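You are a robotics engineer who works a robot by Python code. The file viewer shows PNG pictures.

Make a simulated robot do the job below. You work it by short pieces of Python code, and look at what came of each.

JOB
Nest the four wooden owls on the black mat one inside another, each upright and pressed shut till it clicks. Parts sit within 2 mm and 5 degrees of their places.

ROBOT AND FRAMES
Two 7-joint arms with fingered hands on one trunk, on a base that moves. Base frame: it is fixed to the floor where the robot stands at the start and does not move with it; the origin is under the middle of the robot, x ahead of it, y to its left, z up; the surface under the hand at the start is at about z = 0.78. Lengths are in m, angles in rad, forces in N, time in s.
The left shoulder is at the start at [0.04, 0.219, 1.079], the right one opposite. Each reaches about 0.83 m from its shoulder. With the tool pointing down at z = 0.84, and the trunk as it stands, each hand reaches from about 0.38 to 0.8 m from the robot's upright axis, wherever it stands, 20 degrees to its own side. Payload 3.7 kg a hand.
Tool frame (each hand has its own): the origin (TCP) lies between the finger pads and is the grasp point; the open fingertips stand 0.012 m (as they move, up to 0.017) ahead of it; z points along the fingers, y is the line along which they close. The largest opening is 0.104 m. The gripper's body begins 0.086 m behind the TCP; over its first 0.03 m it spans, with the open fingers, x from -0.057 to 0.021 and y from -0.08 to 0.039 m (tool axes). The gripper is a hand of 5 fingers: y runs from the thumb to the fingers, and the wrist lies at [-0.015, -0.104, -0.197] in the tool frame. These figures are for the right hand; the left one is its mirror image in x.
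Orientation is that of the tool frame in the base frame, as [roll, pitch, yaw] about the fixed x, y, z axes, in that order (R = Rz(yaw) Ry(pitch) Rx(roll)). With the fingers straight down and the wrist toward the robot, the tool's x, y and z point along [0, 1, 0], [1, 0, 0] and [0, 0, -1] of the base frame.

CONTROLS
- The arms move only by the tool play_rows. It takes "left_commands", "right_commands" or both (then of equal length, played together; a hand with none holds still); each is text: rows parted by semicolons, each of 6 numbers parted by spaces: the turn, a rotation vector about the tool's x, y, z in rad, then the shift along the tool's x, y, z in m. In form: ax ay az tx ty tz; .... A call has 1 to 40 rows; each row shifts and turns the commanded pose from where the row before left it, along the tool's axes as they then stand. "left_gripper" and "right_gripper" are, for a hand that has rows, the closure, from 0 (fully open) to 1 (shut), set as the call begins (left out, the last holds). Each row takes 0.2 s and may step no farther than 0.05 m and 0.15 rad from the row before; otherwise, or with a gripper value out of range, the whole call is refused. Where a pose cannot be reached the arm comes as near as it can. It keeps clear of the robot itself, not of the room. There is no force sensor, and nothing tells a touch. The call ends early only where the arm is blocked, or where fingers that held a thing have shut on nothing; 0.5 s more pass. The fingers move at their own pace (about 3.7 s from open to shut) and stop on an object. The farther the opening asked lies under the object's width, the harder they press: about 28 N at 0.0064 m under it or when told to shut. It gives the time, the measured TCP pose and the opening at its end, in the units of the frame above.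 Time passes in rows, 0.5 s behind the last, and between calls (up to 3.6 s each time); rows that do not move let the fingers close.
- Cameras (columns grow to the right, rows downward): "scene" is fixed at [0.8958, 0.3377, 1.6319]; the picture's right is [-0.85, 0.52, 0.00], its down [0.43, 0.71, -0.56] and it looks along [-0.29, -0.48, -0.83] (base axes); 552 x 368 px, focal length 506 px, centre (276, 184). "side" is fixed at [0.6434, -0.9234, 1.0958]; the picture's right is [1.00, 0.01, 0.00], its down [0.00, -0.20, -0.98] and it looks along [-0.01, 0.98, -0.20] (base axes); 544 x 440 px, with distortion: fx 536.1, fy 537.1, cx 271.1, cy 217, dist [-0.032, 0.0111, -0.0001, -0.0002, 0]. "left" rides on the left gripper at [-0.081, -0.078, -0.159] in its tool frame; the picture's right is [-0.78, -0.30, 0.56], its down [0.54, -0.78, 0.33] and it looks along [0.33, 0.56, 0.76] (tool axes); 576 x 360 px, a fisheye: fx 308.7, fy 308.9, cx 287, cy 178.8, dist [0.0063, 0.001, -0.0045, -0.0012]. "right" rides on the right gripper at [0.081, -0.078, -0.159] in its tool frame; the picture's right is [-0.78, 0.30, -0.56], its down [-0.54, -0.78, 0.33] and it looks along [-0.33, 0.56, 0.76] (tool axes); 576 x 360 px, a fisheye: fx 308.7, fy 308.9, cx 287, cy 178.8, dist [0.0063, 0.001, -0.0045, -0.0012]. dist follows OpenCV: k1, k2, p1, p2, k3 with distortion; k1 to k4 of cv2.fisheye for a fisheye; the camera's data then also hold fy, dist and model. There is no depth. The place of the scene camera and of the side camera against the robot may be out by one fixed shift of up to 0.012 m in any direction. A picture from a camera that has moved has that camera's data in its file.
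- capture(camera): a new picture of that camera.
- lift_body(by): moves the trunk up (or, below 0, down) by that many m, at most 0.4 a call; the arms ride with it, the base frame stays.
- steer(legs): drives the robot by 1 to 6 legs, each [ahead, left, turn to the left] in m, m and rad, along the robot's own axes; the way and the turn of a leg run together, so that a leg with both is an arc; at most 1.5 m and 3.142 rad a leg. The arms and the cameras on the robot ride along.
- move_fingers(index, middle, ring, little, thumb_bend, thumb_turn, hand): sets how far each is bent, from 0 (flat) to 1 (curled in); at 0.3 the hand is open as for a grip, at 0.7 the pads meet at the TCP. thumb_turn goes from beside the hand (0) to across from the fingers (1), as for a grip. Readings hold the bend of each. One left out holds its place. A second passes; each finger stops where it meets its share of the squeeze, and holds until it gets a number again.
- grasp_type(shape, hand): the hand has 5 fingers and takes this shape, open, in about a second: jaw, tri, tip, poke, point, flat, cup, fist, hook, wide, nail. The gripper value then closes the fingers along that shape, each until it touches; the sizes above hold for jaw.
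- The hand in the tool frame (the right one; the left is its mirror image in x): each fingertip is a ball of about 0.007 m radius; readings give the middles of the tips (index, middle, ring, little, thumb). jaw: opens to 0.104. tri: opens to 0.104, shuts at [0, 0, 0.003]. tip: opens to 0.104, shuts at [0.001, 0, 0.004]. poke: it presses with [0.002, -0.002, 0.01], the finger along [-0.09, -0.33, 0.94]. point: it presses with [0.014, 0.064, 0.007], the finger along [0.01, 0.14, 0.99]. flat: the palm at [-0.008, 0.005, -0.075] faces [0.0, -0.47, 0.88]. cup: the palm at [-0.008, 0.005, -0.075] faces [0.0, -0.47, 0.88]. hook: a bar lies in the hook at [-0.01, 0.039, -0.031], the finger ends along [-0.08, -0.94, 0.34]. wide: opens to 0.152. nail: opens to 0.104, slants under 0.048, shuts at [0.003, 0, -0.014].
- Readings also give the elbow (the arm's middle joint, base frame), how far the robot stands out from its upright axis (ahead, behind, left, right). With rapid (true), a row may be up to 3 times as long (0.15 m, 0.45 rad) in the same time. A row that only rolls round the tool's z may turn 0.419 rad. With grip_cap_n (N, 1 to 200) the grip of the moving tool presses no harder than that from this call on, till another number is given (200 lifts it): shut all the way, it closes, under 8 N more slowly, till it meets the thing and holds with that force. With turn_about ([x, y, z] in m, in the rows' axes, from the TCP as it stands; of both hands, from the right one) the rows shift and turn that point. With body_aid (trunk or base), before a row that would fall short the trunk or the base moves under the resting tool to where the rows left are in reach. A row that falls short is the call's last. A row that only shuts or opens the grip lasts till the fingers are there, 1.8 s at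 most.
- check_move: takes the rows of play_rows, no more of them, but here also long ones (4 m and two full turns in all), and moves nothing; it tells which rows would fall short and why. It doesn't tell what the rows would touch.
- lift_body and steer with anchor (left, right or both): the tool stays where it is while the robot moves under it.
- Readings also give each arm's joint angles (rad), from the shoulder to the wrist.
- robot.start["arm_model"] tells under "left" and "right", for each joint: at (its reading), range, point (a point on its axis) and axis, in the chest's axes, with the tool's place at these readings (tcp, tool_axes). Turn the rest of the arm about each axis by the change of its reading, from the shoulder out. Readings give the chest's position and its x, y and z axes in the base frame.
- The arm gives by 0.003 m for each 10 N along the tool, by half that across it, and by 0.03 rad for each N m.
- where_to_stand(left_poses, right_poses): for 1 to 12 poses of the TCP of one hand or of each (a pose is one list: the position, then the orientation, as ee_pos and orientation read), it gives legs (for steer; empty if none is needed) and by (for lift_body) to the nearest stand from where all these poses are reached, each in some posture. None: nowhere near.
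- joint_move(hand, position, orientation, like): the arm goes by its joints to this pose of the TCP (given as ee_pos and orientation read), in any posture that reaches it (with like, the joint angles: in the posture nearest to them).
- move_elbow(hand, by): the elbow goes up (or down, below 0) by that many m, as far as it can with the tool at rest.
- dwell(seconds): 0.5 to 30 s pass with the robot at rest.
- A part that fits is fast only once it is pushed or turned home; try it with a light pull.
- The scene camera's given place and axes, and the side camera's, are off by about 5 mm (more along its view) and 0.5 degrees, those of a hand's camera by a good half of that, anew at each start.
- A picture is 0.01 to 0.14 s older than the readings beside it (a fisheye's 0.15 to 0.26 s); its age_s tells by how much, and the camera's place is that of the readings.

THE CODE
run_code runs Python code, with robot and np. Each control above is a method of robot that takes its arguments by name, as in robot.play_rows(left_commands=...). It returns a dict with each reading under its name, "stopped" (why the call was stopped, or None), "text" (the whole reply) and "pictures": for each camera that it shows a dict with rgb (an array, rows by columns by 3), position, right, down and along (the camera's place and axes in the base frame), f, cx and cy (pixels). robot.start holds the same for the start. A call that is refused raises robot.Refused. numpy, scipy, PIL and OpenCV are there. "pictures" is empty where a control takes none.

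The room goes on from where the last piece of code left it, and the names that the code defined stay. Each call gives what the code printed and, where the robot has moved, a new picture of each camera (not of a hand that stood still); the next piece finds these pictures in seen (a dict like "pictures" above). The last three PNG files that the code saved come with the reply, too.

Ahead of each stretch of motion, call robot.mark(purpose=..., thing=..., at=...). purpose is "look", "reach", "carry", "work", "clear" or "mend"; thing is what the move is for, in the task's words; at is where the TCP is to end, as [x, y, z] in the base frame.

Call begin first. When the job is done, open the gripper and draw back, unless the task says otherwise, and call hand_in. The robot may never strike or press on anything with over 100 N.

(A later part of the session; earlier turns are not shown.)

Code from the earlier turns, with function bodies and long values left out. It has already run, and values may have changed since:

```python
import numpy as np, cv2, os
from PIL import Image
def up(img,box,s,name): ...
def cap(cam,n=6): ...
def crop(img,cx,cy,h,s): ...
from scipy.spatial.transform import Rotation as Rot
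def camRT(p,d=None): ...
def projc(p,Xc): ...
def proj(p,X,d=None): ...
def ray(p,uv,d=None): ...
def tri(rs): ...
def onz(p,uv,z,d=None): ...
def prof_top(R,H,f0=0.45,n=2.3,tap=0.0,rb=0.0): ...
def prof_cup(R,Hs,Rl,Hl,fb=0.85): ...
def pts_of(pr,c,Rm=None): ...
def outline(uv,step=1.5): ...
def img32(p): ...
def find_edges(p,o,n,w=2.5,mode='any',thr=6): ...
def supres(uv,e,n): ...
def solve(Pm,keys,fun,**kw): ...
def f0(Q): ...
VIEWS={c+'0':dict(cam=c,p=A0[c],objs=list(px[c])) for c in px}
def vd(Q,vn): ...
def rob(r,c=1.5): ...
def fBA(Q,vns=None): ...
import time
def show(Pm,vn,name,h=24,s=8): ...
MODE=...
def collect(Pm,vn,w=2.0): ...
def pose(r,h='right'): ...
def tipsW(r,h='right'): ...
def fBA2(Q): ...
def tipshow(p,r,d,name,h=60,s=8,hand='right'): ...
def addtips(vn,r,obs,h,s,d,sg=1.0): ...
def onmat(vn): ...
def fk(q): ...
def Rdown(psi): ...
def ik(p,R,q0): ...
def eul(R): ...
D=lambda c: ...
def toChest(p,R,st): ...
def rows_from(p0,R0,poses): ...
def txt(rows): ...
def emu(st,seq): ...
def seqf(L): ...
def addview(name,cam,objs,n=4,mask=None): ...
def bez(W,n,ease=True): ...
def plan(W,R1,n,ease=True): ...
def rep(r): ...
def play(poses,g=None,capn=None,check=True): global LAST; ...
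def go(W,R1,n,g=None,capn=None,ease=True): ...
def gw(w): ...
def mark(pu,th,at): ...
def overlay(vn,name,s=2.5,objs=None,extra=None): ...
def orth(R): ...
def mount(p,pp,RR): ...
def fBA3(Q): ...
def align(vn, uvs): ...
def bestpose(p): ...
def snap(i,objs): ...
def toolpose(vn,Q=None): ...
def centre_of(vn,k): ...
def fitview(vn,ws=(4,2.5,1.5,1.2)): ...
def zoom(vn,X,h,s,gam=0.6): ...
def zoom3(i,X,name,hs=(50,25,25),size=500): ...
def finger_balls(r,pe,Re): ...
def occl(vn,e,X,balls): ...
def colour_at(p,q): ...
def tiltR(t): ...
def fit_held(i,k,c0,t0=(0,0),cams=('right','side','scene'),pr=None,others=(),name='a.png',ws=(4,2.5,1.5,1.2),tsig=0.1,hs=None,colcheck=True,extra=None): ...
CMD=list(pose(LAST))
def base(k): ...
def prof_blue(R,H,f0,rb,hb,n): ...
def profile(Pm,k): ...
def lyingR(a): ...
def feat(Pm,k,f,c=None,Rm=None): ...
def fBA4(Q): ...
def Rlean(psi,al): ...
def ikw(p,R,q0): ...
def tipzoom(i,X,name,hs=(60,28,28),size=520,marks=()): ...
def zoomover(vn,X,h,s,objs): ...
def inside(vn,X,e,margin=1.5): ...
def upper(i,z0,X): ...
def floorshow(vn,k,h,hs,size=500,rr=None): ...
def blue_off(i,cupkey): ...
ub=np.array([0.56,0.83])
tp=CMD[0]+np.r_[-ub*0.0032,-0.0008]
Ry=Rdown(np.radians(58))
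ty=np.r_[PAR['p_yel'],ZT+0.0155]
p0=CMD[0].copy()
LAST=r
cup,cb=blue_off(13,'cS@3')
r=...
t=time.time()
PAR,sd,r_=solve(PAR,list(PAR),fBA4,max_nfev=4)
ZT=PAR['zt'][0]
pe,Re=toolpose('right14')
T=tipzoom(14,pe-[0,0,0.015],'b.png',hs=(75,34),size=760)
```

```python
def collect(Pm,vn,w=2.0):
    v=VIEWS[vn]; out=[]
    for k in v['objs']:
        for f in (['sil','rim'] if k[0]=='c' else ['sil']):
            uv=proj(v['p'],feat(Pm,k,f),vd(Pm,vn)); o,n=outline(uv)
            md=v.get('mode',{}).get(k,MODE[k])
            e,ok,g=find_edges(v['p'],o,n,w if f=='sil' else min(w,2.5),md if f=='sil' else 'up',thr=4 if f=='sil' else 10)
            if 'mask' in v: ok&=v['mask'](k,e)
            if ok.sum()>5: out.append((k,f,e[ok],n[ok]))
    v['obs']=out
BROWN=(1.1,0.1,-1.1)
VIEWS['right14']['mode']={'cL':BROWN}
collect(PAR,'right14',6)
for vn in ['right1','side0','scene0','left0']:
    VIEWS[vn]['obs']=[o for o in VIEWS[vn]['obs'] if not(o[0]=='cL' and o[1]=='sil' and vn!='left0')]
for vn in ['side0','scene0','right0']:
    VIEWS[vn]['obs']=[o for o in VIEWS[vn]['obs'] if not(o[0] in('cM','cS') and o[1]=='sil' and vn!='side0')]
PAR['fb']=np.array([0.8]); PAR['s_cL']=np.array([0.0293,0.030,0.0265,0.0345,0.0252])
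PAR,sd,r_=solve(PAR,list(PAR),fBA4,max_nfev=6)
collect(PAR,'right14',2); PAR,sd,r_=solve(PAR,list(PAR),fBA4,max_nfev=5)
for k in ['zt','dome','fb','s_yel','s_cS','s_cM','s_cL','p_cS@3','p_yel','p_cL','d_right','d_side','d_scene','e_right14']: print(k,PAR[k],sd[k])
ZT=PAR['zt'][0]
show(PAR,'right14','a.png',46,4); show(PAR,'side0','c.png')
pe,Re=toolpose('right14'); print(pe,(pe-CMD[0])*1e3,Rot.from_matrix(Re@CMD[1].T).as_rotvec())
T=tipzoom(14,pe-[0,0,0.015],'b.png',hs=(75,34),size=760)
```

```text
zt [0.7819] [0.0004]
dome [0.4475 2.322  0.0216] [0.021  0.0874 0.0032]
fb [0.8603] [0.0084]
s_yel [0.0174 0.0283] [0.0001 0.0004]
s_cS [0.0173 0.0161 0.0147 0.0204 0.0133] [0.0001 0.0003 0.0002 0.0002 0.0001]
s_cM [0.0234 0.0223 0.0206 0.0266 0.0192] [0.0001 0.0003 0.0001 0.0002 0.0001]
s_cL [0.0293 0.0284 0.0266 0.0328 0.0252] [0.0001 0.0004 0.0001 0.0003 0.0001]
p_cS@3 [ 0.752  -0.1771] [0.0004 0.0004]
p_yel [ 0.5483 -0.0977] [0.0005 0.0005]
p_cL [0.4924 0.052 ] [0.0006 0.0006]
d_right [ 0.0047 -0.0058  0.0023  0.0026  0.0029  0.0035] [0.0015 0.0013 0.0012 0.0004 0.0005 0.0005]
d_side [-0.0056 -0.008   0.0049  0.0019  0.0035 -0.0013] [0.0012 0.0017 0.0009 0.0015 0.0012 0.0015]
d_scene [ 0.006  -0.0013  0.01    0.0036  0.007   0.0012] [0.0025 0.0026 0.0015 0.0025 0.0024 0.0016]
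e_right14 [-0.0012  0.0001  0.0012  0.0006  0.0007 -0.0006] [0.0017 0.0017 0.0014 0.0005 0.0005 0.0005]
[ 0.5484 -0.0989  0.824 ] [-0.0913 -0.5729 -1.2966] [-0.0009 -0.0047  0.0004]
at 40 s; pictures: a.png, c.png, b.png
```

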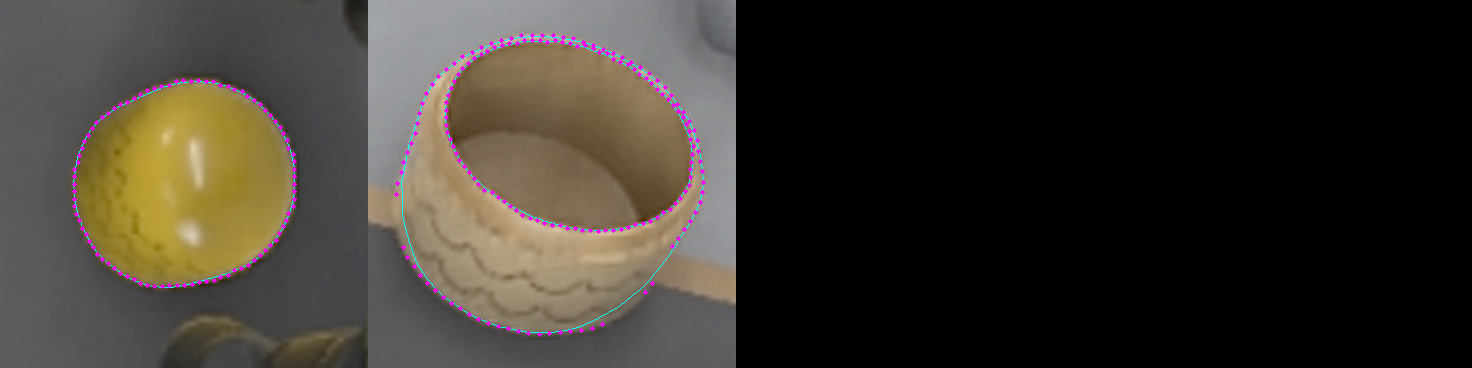

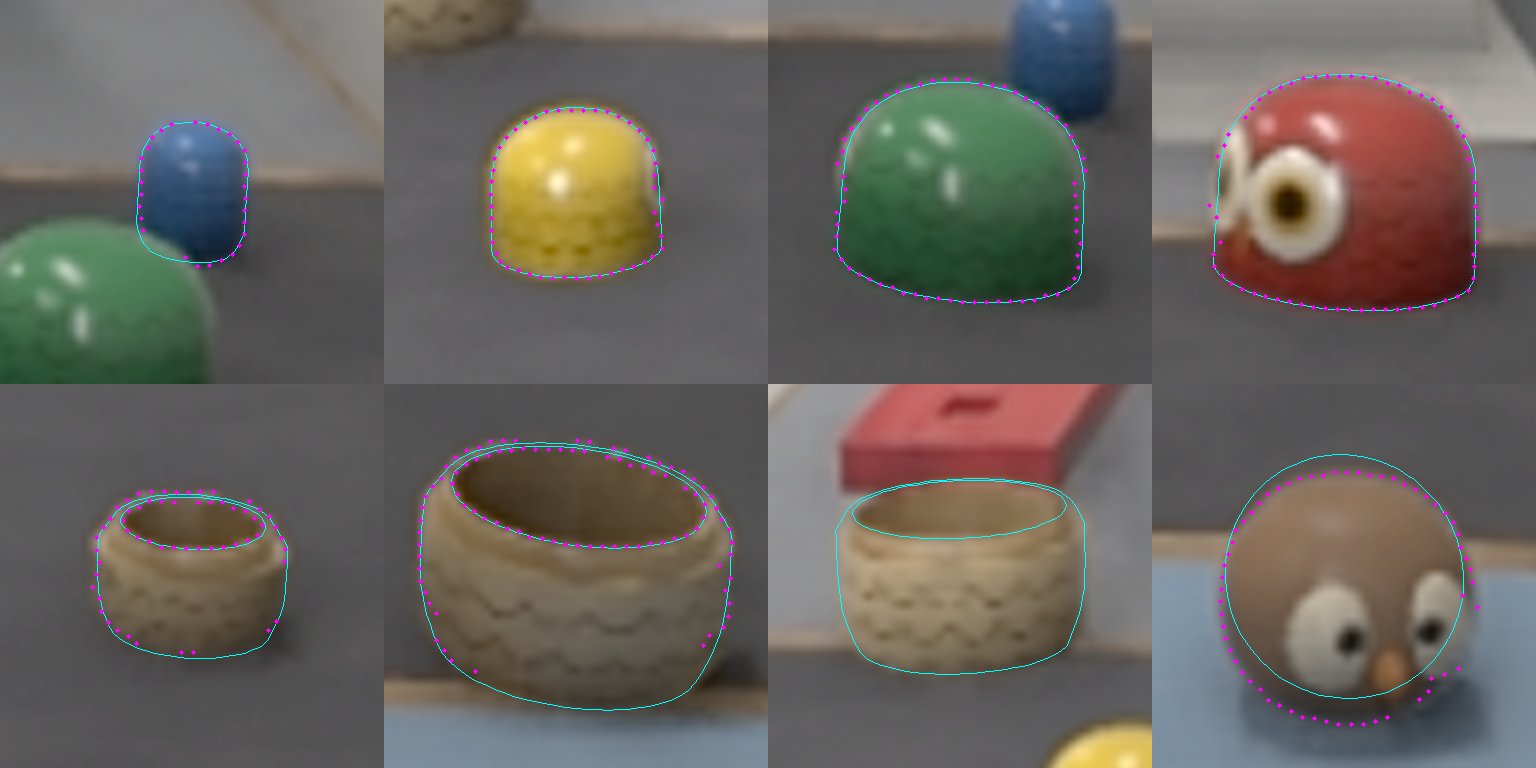

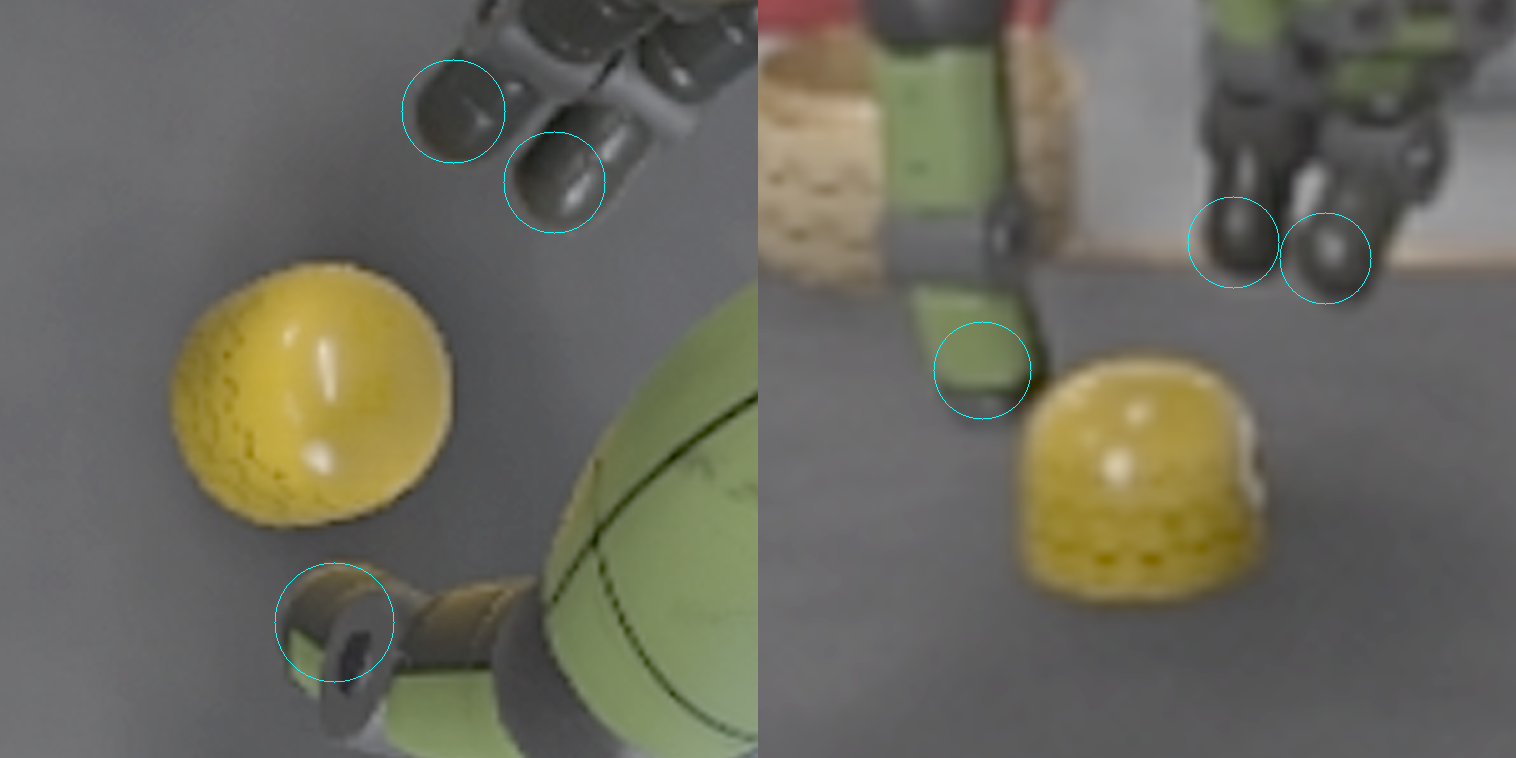

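```python
PAR['s_ball']=np.array([0.0179,-0.003])
_prof=profile
def profile(Pm,k):
    pr=_prof(Pm,k)
    if k=='ball': pr=pr+[0,Pm['s_ball'][1]]
    return pr
PAR,sd,r_=solve(PAR,list(PAR),fBA4,max_nfev=6)
for k in ['zt','s_ball','s_yel','s_cS','s_cM','s_cL','p_cS@3','p_yel','p_cM','p_cL','d_right','d_side','d_scene']: print(k,PAR[k],sd[k])
ZT=PAR['zt'][0]
pe,Re=toolpose('right14'); off=pe-CMD[0]; print(off)
Ry2=Rot.from_rotvec([0.0006,0.0045,0]).as_matrix()@Ry
ty=np.r_[PAR['p_yel'],ZT+0.0148]-Ry@[-0.0002,-0.0012,0]-off
r=go([np.r_[ty[:2],0.812],ty],Ry2,5)
snap(15,['yel','cL']); VIEWS['right15']['mode']={'cL':BROWN}
def selfmask(vn,k0):
    def m(k,e):
        if k!=k0: return np.ones(len(e),bool)
        return occl(vn,e,np.r_[PAR['p_'+k0],0.79],finger_balls(VIEWS[vn]['r'],*toolpose(vn)))
    VIEWS[vn]['mask']=m
selfmask('right15','yel'); fitview('right15')
pe,Re=toolpose('right15'); rel=Re.T@(np.r_[PAR['p_yel'],ZT]-pe); print('top in tool',rel)
if abs(rel[0])<0.0016 and abs(rel[1]+0.001)<0.003 and 0.0132<rel[2]<0.0162:
    r=play([(CMD[0],CMD[1])],g=1.0,capn=10)
    snap(16,['cL']); VIEWS['right16']['mode']={'cL':BROWN}; fitview('right16')
    cy,ty_=fit_held(16,'yel',np.r_[PAR['p_yel'],ZT],cams=('right','side'))
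```

```text
zt [0.7819] [0.0004]
s_ball [ 0.0183 -0.0049] [0.0001 0.0003]
s_yel [0.0175 0.0278] [0.0001 0.0004]
s_cS [0.0174 0.0155 0.0147 0.0197 0.0133] [0.0001 0.0003 0.0002 0.0002 0.0001]
s_cM [0.0234 0.0216 0.0207 0.0258 0.0193] [0.0001 0.0003 0.0001 0.0002 0.0001]
s_cL [0.0293 0.0278 0.0267 0.0321 0.0252] [0.0001 0.0004 0.0001 0.0003 0.0001]
p_cS@3 [ 0.7524 -0.177 ] [0.0004 0.0004]
p_yel [ 0.5483 -0.0974] [0.0005 0.0005]
p_cM [ 0.8594 -0.2919] [0.0006 0.0006]
p_cL [0.4928 0.0523] [0.0006 0.0006]
d_right [ 0.0056 -0.0063  0.0047  0.0027  0.0031  0.0039] [0.0015 0.0013 0.0012 0.0004 0.0005 0.0005]
d_side [-0.0015 -0.0089  0.0042  0.0027  0.0074 -0.0025] [0.0013 0.0016 0.001  0.0015 0.0012 0.0015]
d_scene [ 0.0013 -0.0016  0.0105  0.0037  0.0031  0.002 ] [0.0025 0.0025 0.0015 0.0024 0.0023 0.0016]
[ 0.0001 -0.0004 -0.0018]
t 41.4 stopped None pos [ 0.5484 -0.0952  0.797 ] err mm [-0.3  0.7 -1.5] rot err [0.0028 0.004  0.0019] w 0.0548
  tips [[0.0085, 0.0343, 0.0048], [-0.009, 0.0337, 0.0043], [-0.0001, -0.0348, 0.0033]] q [0.974, 1.648, -1.368, 2.403, -2.114, 0.67, -2.688] chest [0.1235, -0.0048, 1.0771] elbow [0.4171, -0.4564, 1.0844]
  ee-cmd [-0.3  0.7 -1.5] cam-cmd [-0.7  0.7 -1.2] rot ee [0.0028 0.004  0.0019] rot cam [0.0011 0.0019 0.0007]
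right15 tool [ 0.5494 -0.0976  0.7964] minus cmd mm [ 0.7 -1.7 -2.1] [0.0001 0.0024 0.0012]
top in tool [ 0.0009 -0.0004  0.0145]
t 43.3 stopped None pos [ 0.5485 -0.095   0.7973] err mm [-0.2  0.9 -1.2] rot err [0.0047 0.0028 0.0019] w 0.026
  tips [[0.0094, 0.0199, 0.0046], [-0.0086, 0.018, 0.0045], [0.0007, -0.023, 0.0033]] q [0.974, 1.648, -1.368, 2.405, -2.114, 0.67, -2.688] chest [0.1235, -0.0048, 1.0771] elbow [0.4171, -0.4564, 1.0844]
  ee-cmd [-0.2  0.9 -1.2] cam-cmd [-0.5  1.1 -0.8] rot ee [0.0047 0.0028 0.0019] rot cam [0.0014 0.001  0.0007]
right16 tool [ 0.5496 -0.0968  0.7966] minus cmd mm [ 0.9 -0.9 -2. ] [0.0016 0.0015 0.0003]
yel base centre [ 0.548  -0.097   0.7819] sd [0.0004 0.0003 0.0002] tilt deg [ 1.8041 -0.296 ] sd [1.4001 1.8888] | in tool [ 0.0011 -0.0009  0.0147] axis [-0.0061 -0.0308 -0.9995]
at 43 s; pictures: scene, right, side, a.png
```

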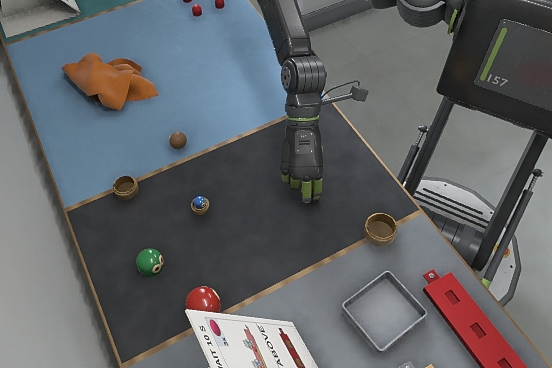

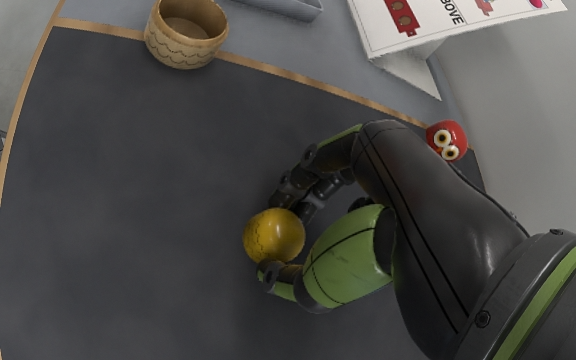

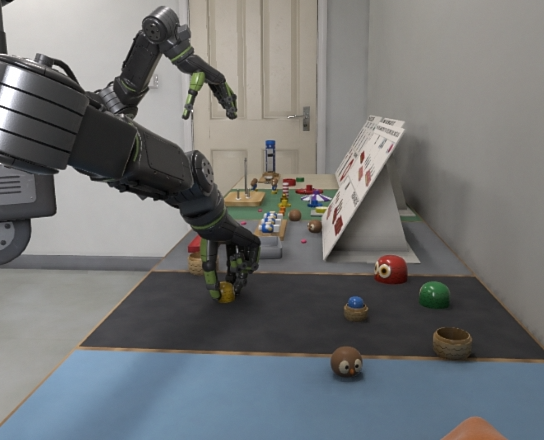

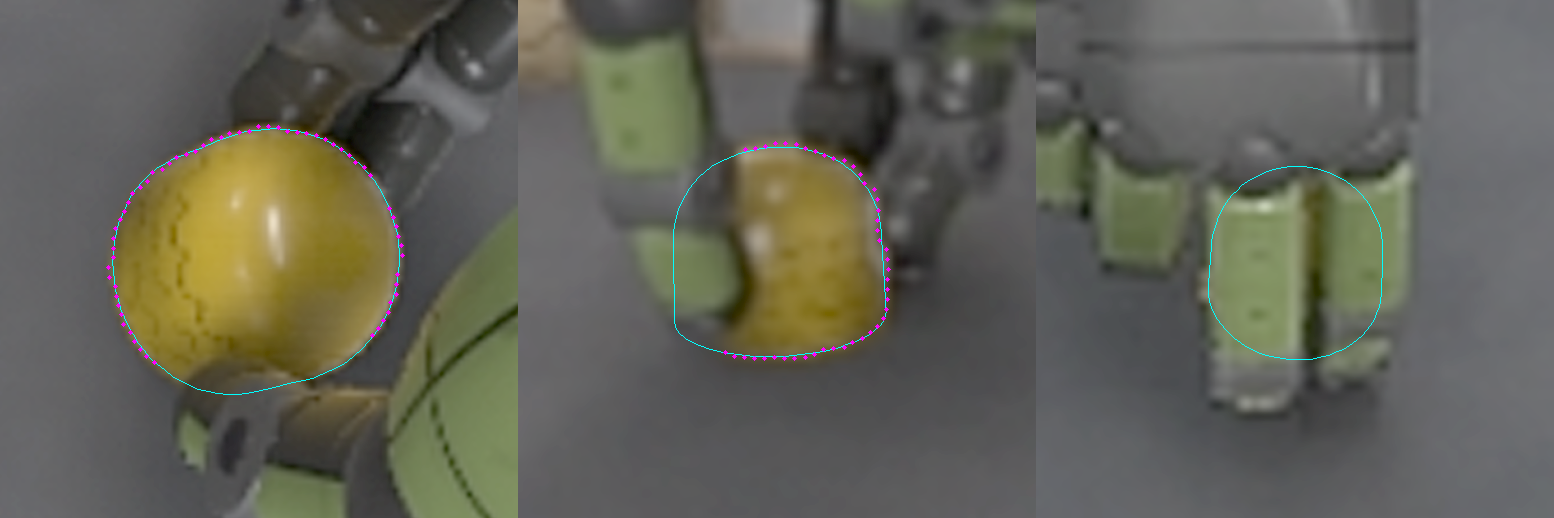

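```python
hold=np.array([0.001,-0.0011,0.0147]); Rs=Rdown(np.radians(24))
hov=np.r_[PAR['p_cS@3'],ZT+0.039]-Rs@hold-np.array([0.001,-0.0005,-0.0005])
mark('carry','yellow upper half onto the small lower half',hov-[0,0,0.023])
p0=CMD[0].copy()
r=go([p0+[0,0,0.045],np.r_[p0[:2]*0.6+hov[:2]*0.4,0.852],np.r_[hov[:2],0.856],hov],Rs,15)
snap(17,['grn']); fitview('right17')
pe,Re=toolpose('right17')
cy,ty_=fit_held(17,'yel',pe+Re@hold,cams=('right','side'))
```

```text
t 46.9 stopped None pos [ 0.7535 -0.1759  0.8354] err mm [ 0.7  1.1 -0.7] rot err [-0.0012  0.0001  0.0023] w 0.0254
  tips [[0.0094, 0.0199, 0.0046], [-0.0086, 0.018, 0.0045], [0.0009, -0.023, 0.0027]] q [1.052, 1.492, -1.161, 1.826, -1.951, 0.895, -2.606] chest [0.1241, -0.0049, 1.0771] elbow [0.4545, -0.4339, 1.0605]
  ee-cmd [ 0.7  1.1 -0.7] cam-cmd [0.7 2.  0.4] rot ee [-0.0012  0.0001  0.0023] rot cam [-0.0007 -0.0005 -0.0005]
right17 tool [ 0.7542 -0.1757  0.8362] minus cmd mm [1.4 1.3 0.1] [-0.001  -0.0011  0.0014]
yel base centre [ 0.7521 -0.175   0.8212] sd [0.0004 0.0002 0.0002] tilt deg [ 0.3584 -0.0136] sd [1.033  1.6911] | in tool [ 0.0015 -0.0016  0.0149] axis [-0.0069 -0.0022 -1.    ]
at 47 s; pictures: scene, right, side, a.png
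```

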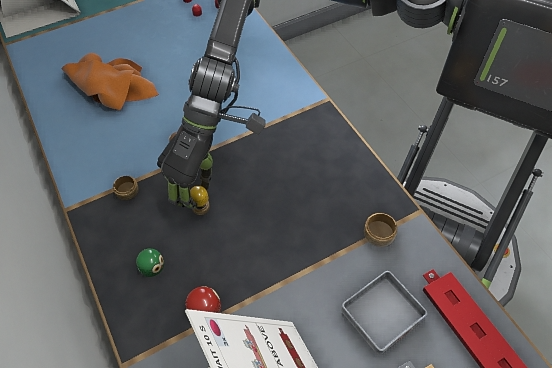

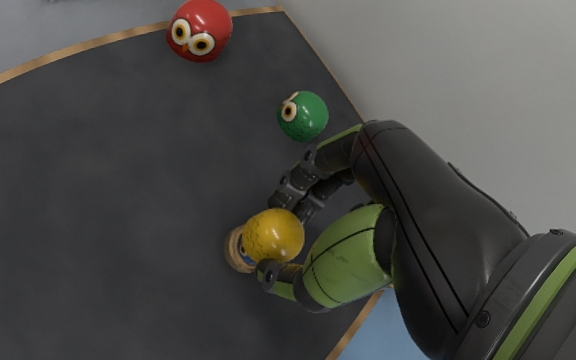

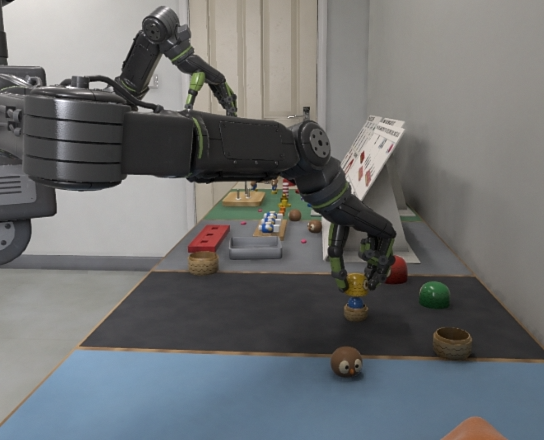

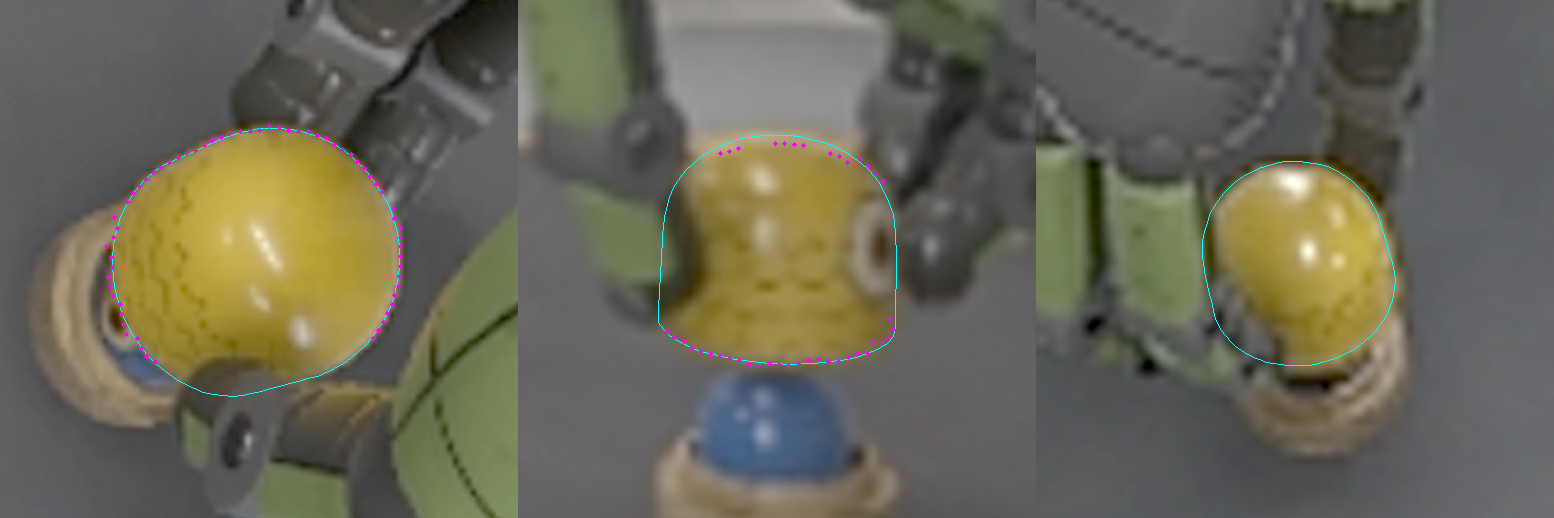

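```python
def relmeasure(i,k,cupk,others,hold,pr=None,cams=('right','side'),name='a.png',inner=None,dosnap=True,tsig=0.012,t0=(0,0),hs=None,extra=None):
    vn='right%s'%i
    if dosnap: snap(i,others)
    v=VIEWS[vn]; v['objs']=list(others)
    if others: fitview(vn)
    prr=profile(PAR,k) if pr is None else pr
    pe,Re=toolpose(vn); Xh=pts_of(prr,pe+Re@hold); balls=finger_balls(LAST,pe,Re); Xc=np.r_[PAR['p_'+cupk],0.80]
    oh,nh=outline(proj(v['p'],Xh,vd(PAR,vn)),0.5)
    def m(kk,e):
        if kk!=cupk: return np.ones(len(e),bool)
        ok=(np.max(e@nh.T-np.sum(oh*nh,1),1)>3)&occl(vn,e,Xc,balls)
        return ok
    v['mask']=m; v['objs']=list(others)+[cupk]
    fitview(vn,(2.5,1.5,1.2))
    pe,Re=toolpose(vn)
    c,t=fit_held(i,k,pe+Re@hold,t0,cams=cams,pr=pr,tsig=tsig,ws=(3,2,1.3),name=name,hs=hs,extra=extra)
    s=PAR['s_'+base(cupk)]
    print('>> off mm',np.round((c[:2]-PAR['p_'+cupk])*1e3,2),'by hold',np.round(((pe+Re@hold)[:2]-PAR['p_'+cupk])*1e3,2),'bottom over lip',round((c[2]-ZT-s[3])*1e3,2),'over shoulder',round((c[2]-ZT-s[1])*1e3,2))
    out=[]; rad=s[0]
    for cam,h in (('right',rad*2000+22),('side',rad*900+14)):
        w='%s%s'%(cam,i); sc=380/h; X=np.r_[c[:2],(c[2]+prr[:,1].max()*0.8+ZT)/2]; im=zoomover(w,X,h,sc,[cupk]); cc=proj(VIEWS[w]['p'],X,vd(PAR,w))[0]
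        o,n=outline(proj(VIEWS[w]['p'],pts_of(prr,c,tiltR(t)),vd(PAR,w)),0.3); cv2.polylines(im,[np.round((o-cc+h)*sc).astype(np.int32)],True,(255,255,255),1)
        if cam=='right':
            for kk,f,e,n in v['obs']:
                if kk==cupk:
                    for q in e: cv2.circle(im,tuple(int(a) for a in np.round((q-cc+h)*sc)),2,(255,0,255),-1)
        out.append(im[:758,:758])
    Image.fromarray(np.hstack(out)).save('b.png')
    return c,t
hold=np.array([0.0013,-0.0014,0.0148])
cy,ty_=relmeasure(17,'yel','cS@3',['grn'],hold,dosnap=False)
d=PAR['p_cS@3']-cy[:2]
if np.linalg.norm(d)<0.004:
    Image.open('b.png').save('c.png')
    tgt=CMD[0]+np.r_[d,ZT+0.0228-cy[2]]
    r=go([np.r_[tgt[:2],CMD[0][2]-0.004],tgt],None,6)
    cy,ty_=relmeasure(18,'yel','cS@3',['grn'],hold)
```

```text
right17 tool [ 0.7542 -0.1757  0.8362] minus cmd mm [1.4 1.3 0.1] [-0.0009 -0.0011  0.0014]
right17 tool [ 0.7545 -0.1758  0.8359] minus cmd mm [ 1.8  1.2 -0.2] [-0.0008 -0.0009  0.0021]
yel base centre [ 0.7523 -0.1751  0.8211] sd [0.0002 0.0001 0.0002] tilt deg [ 0.0811 -0.0282] sd [0.5682 0.6388] | in tool [ 0.0016 -0.0017  0.0148] axis [-0.0022 -0.0005 -1.    ]
>> off mm [-0.02  1.93] by hold [0.38 1.82] bottom over lip 19.49 over shoulder 23.76
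t 48.3 stopped None pos [ 0.7527 -0.1781  0.8191] err mm [-0.1  0.8 -0.6] rot err [-0.0002  0.0005  0.0013] w 0.026
  tips [[0.0094, 0.0199, 0.0046], [-0.0086, 0.018, 0.0045], [0.0009, -0.023, 0.0027]] q [1.019, 1.494, -1.182, 1.819, -1.974, 0.845, -2.594] chest [0.1242, -0.0049, 1.0771] elbow [0.4502, -0.4319, 1.0633]
  ee-cmd [-0.1  0.8 -0.6] cam-cmd [-1.3  0.8  0.6] rot ee [-0.0002  0.0005  0.0013] rot cam [ 0.0014 -0.0013  0.0008]
right18 tool [ 0.7538 -0.1787  0.8203] minus cmd mm [1.  0.2 0.6] [ 0.     -0.0021  0.0005]
right18 tool [ 0.7545 -0.1789  0.82  ] minus cmd mm [1.7 0.  0.3] [-0.0005 -0.0018  0.0019]
yel base centre [ 0.7526 -0.178   0.805 ] sd [0.0002 0.0001 0.0002] tilt deg [ 0.2521 -0.0864] sd [0.5563 0.6516] | in tool [ 0.0015 -0.0014  0.0149] axis [-0.0046 -0.0018 -1.    ]
>> off mm [ 0.21 -1.05] by hold [ 0.34 -1.25] bottom over lip 3.4 over shoulder 7.67
at 48 s; pictures: scene, right, side, c.png, a.png, b.png
```

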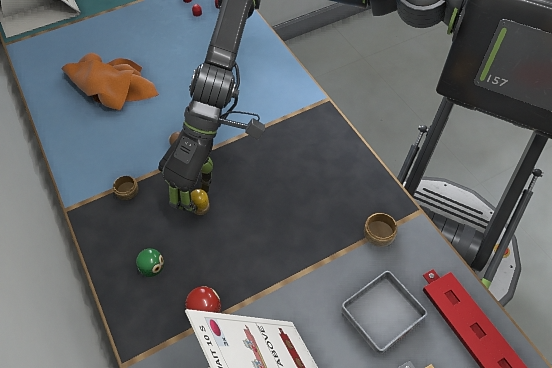

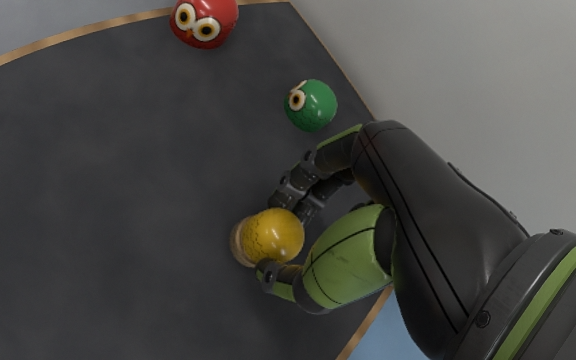

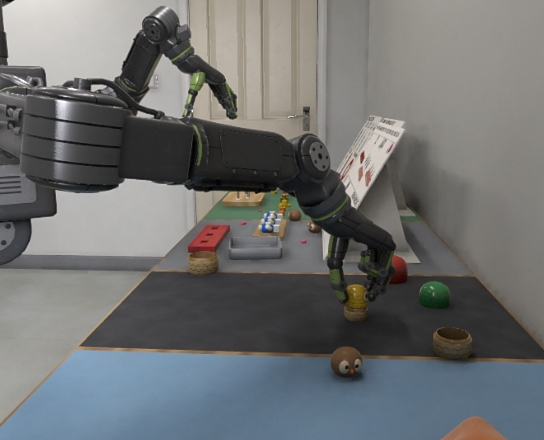

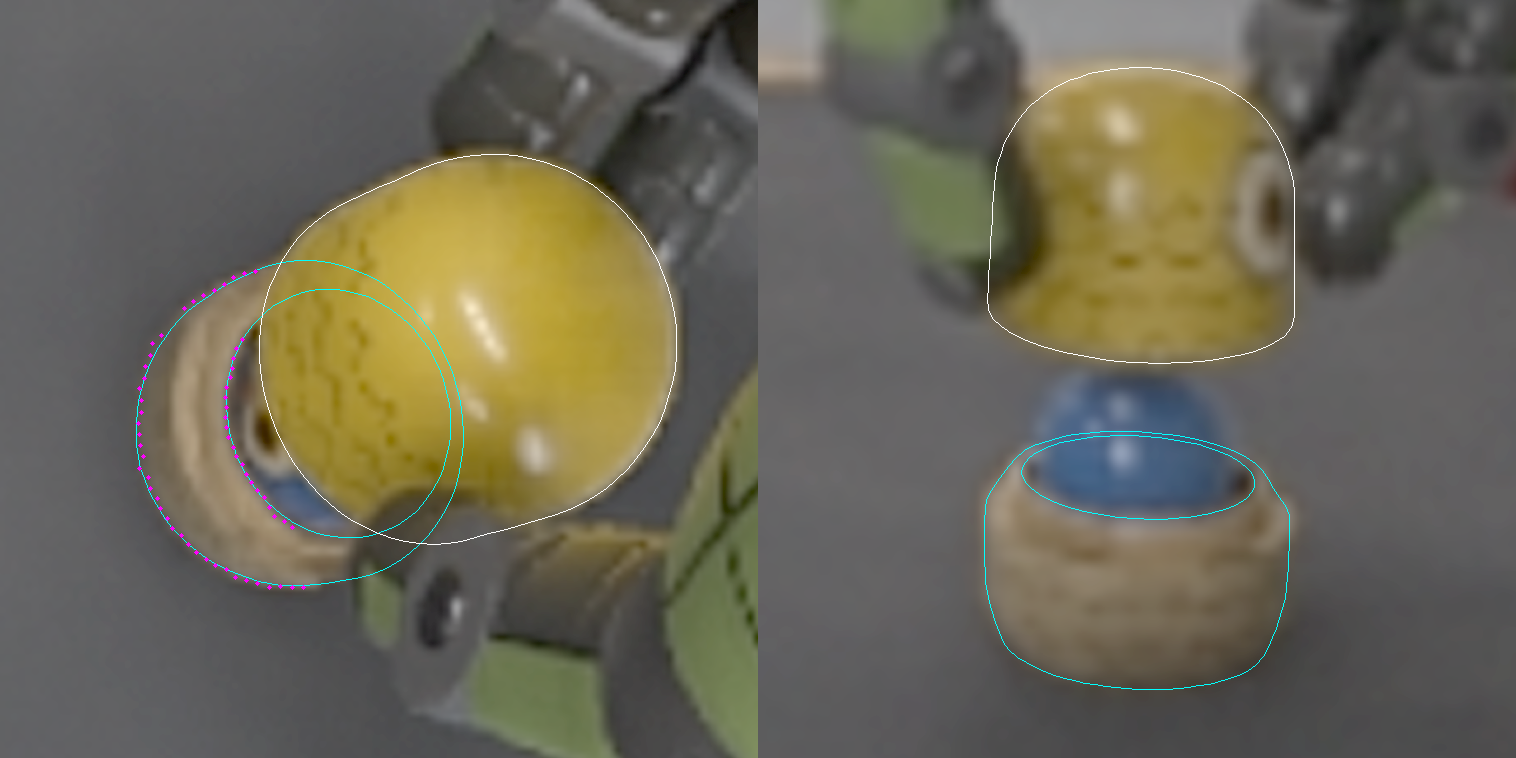

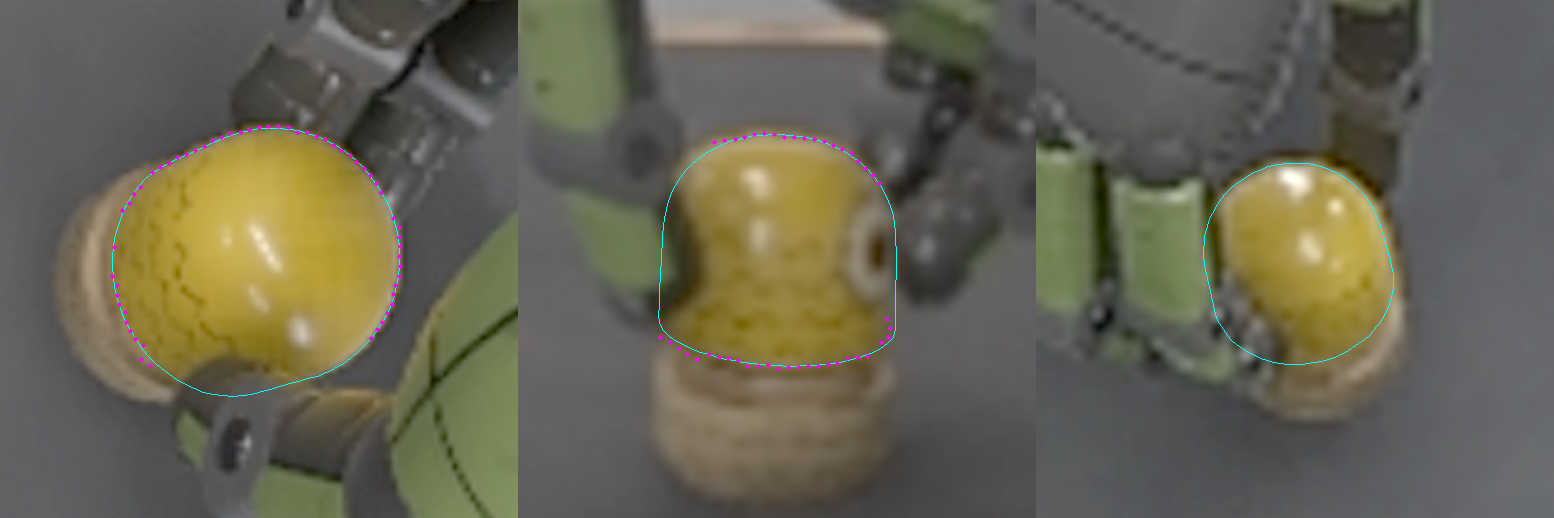

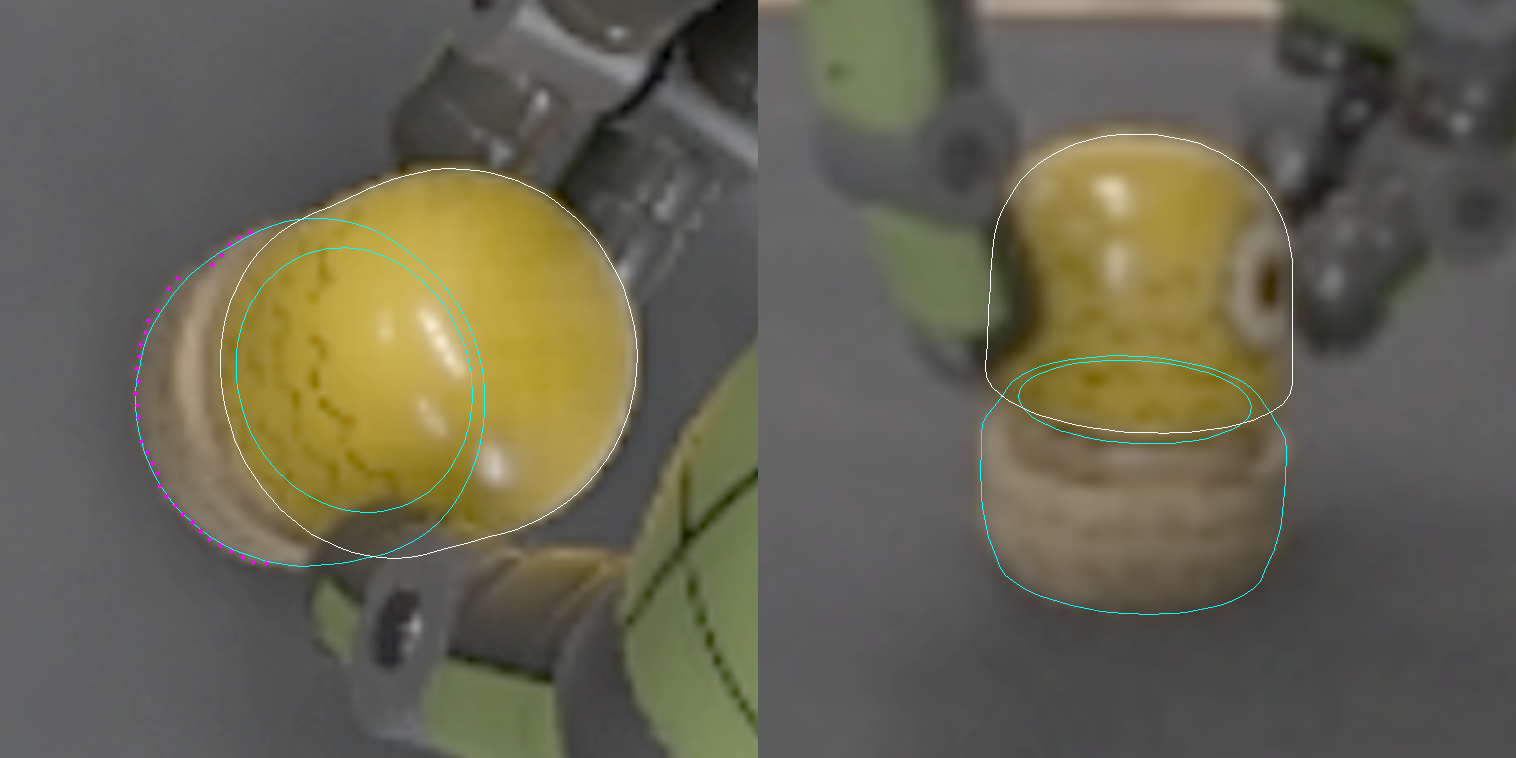

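```python
tgt=CMD[0]+[-0.0002,0.0008,-0.0026]
r=go([np.r_[tgt[:2],CMD[0][2]-0.001],tgt],None,3)
cy,ty_=relmeasure(19,'yel','cS@3',['grn'],hold)
```

```text
t 49.3 stopped None pos [ 0.7531 -0.1776  0.8168] err mm [ 0.5  0.5 -0.3] rot err [-0.0002  0.0005  0.0013] w 0.026
  tips [[0.0094, 0.0199, 0.0046], [-0.0086, 0.018, 0.0045], [0.0009, -0.023, 0.0027]] q [1.016, 1.491, -1.183, 1.813, -1.977, 0.84, -2.592] chest [0.1242, -0.0049, 1.0771] elbow [0.453, -0.4329, 1.0591]
  ee-cmd [ 0.5  0.5 -0.3] cam-cmd [-0.8  0.6 -0.9] rot ee [-0.0002  0.0005  0.0013] rot cam [-0.0001 -0.0003 -0.0013]
right19 tool [ 0.754  -0.1783  0.8177] minus cmd mm [ 1.4 -0.2  0.7] [-0.0006 -0.0021 -0.0003]
right19 tool [ 0.7541 -0.1783  0.8177] minus cmd mm [ 1.5 -0.2  0.6] [-0.0005 -0.0021  0.0001]
yel base centre [ 0.7521 -0.1774  0.8029] sd [0.0002 0.0001 0.0002] tilt deg [ 0.301  -0.0203] sd [0.5766 0.649 ] | in tool [ 0.0017 -0.0015  0.0148] axis [-0.006  -0.0007 -1.    ]
>> off mm [-0.28 -0.35] by hold [-0.01 -0.71] bottom over lip 1.26 over shoulder 5.53
at 49 s; pictures: scene, side, a.png, b.png
```

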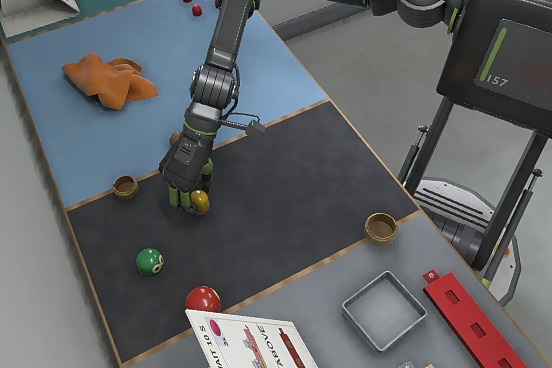

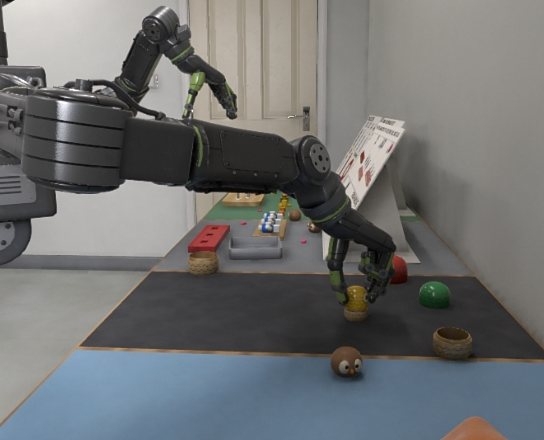

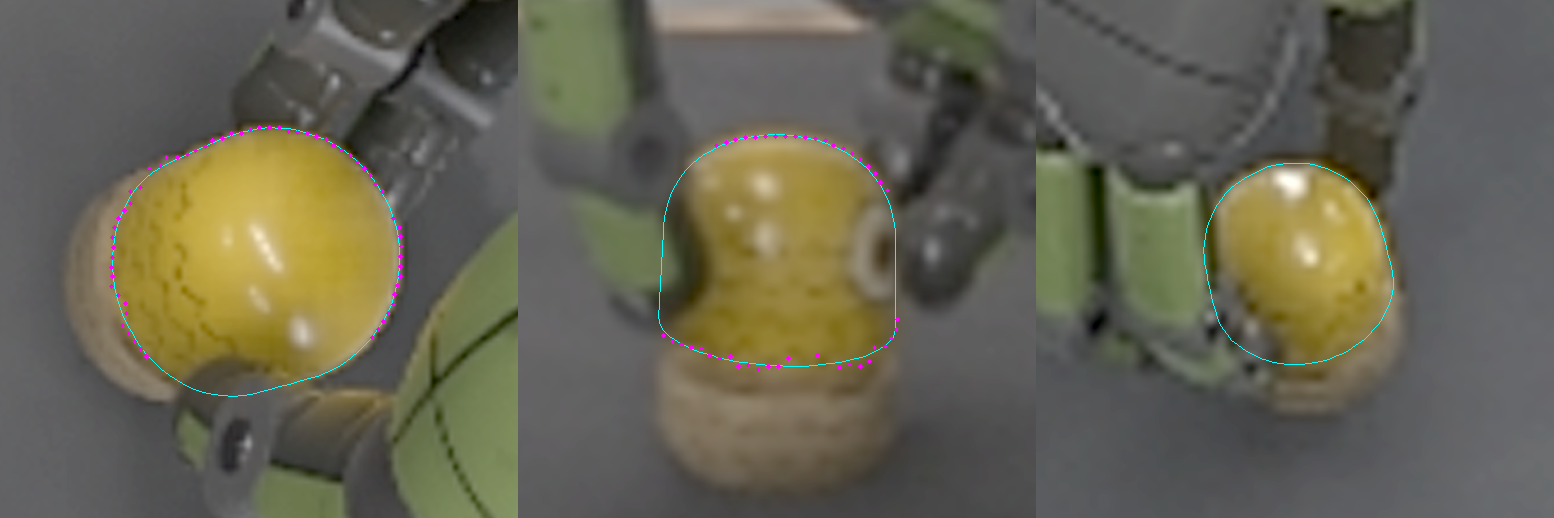

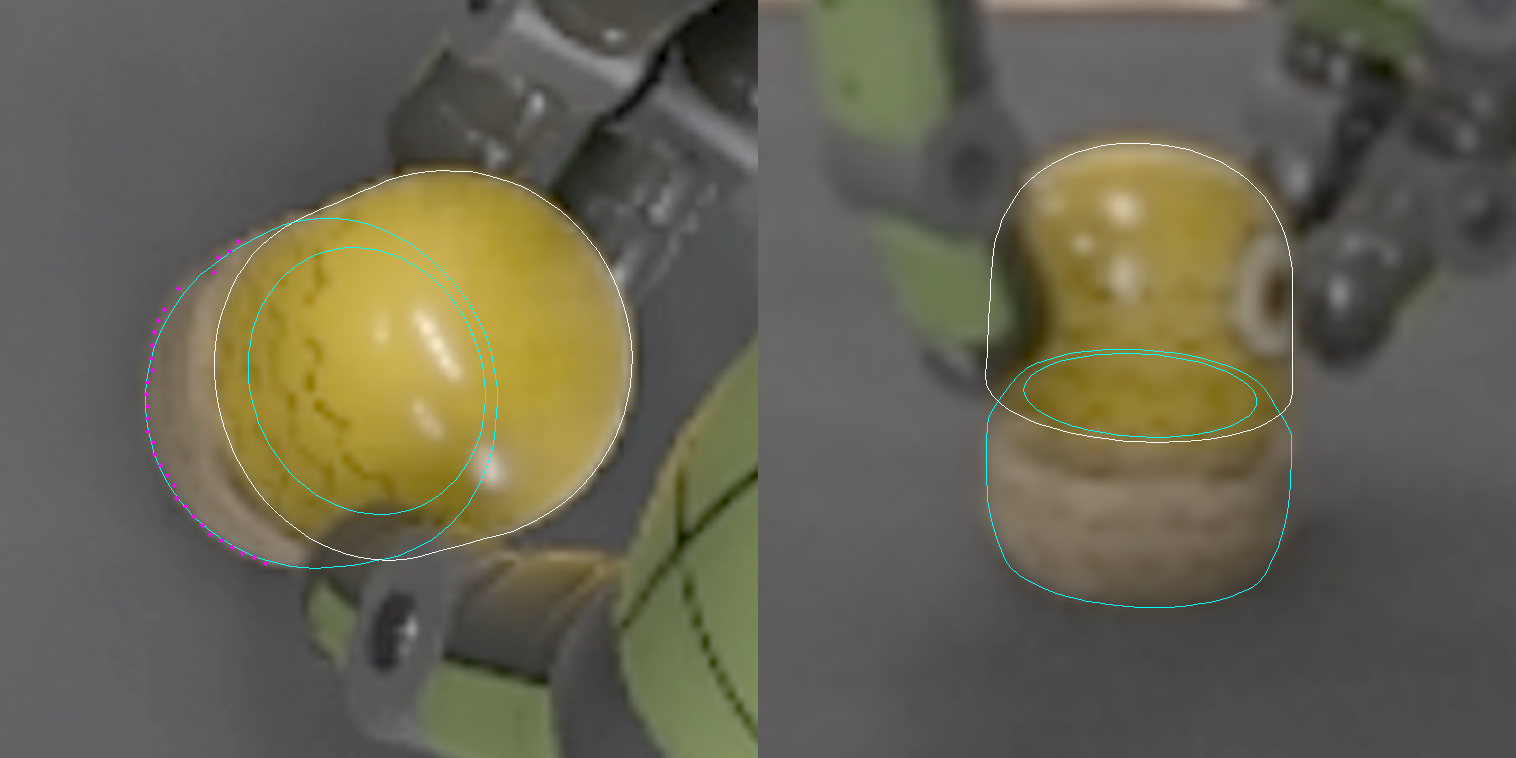

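```python
tgt=CMD[0]+[0.0001,0.0003,-0.0075]
mark('work','yellow upper half, pressed shut',tgt)
r=go([np.r_[tgt[:2],CMD[0][2]-0.001],tgt],None,6)
cy,ty_=relmeasure(20,'yel','cS@3',['grn'],hold,tsig=0.04)
```

```text
t 50.7 stopped None pos [ 0.7538 -0.1765  0.8122] err mm [1.1 1.3 2.6] rot err [ 0.0029 -0.0016  0.0013] w 0.0259
  tips [[0.0094, 0.0199, 0.0046], [-0.0086, 0.018, 0.0045], [0.0009, -0.023, 0.0027]] q [1.004, 1.484, -1.189, 1.806, -1.99, 0.822, -2.583] chest [0.1236, -0.0047, 1.0771] elbow [0.4537, -0.4323, 1.0625]
  ee-cmd [1.1 1.3 2.6] cam-cmd [-0.2  0.5  2.7] rot ee [ 0.0029 -0.0016  0.0013] rot cam [ 0.0007 -0.0022 -0.001 ]
right20 tool [ 0.754  -0.1772  0.8126] minus cmd mm [1.3 0.6 3. ] [ 0.0017 -0.0026  0.0003]
right20 tool [ 0.7545 -0.1771  0.8122] minus cmd mm [1.8 0.7 2.6] [ 0.002  -0.0025 -0.0005]
yel base centre [ 0.7527 -0.1763  0.7976] sd [0.0003 0.0002 0.0002] tilt deg [ 0.0892 -0.3468] sd [0.9583 1.3939] | in tool [ 0.0014 -0.0013  0.0146] axis [ 0.0019 -0.003  -1.    ]
>> off mm [0.39 0.75] by hold [0.33 0.58] bottom over lip -4.01 over shoulder 0.26
at 51 s; pictures: scene, right, side, a.png, b.png
```

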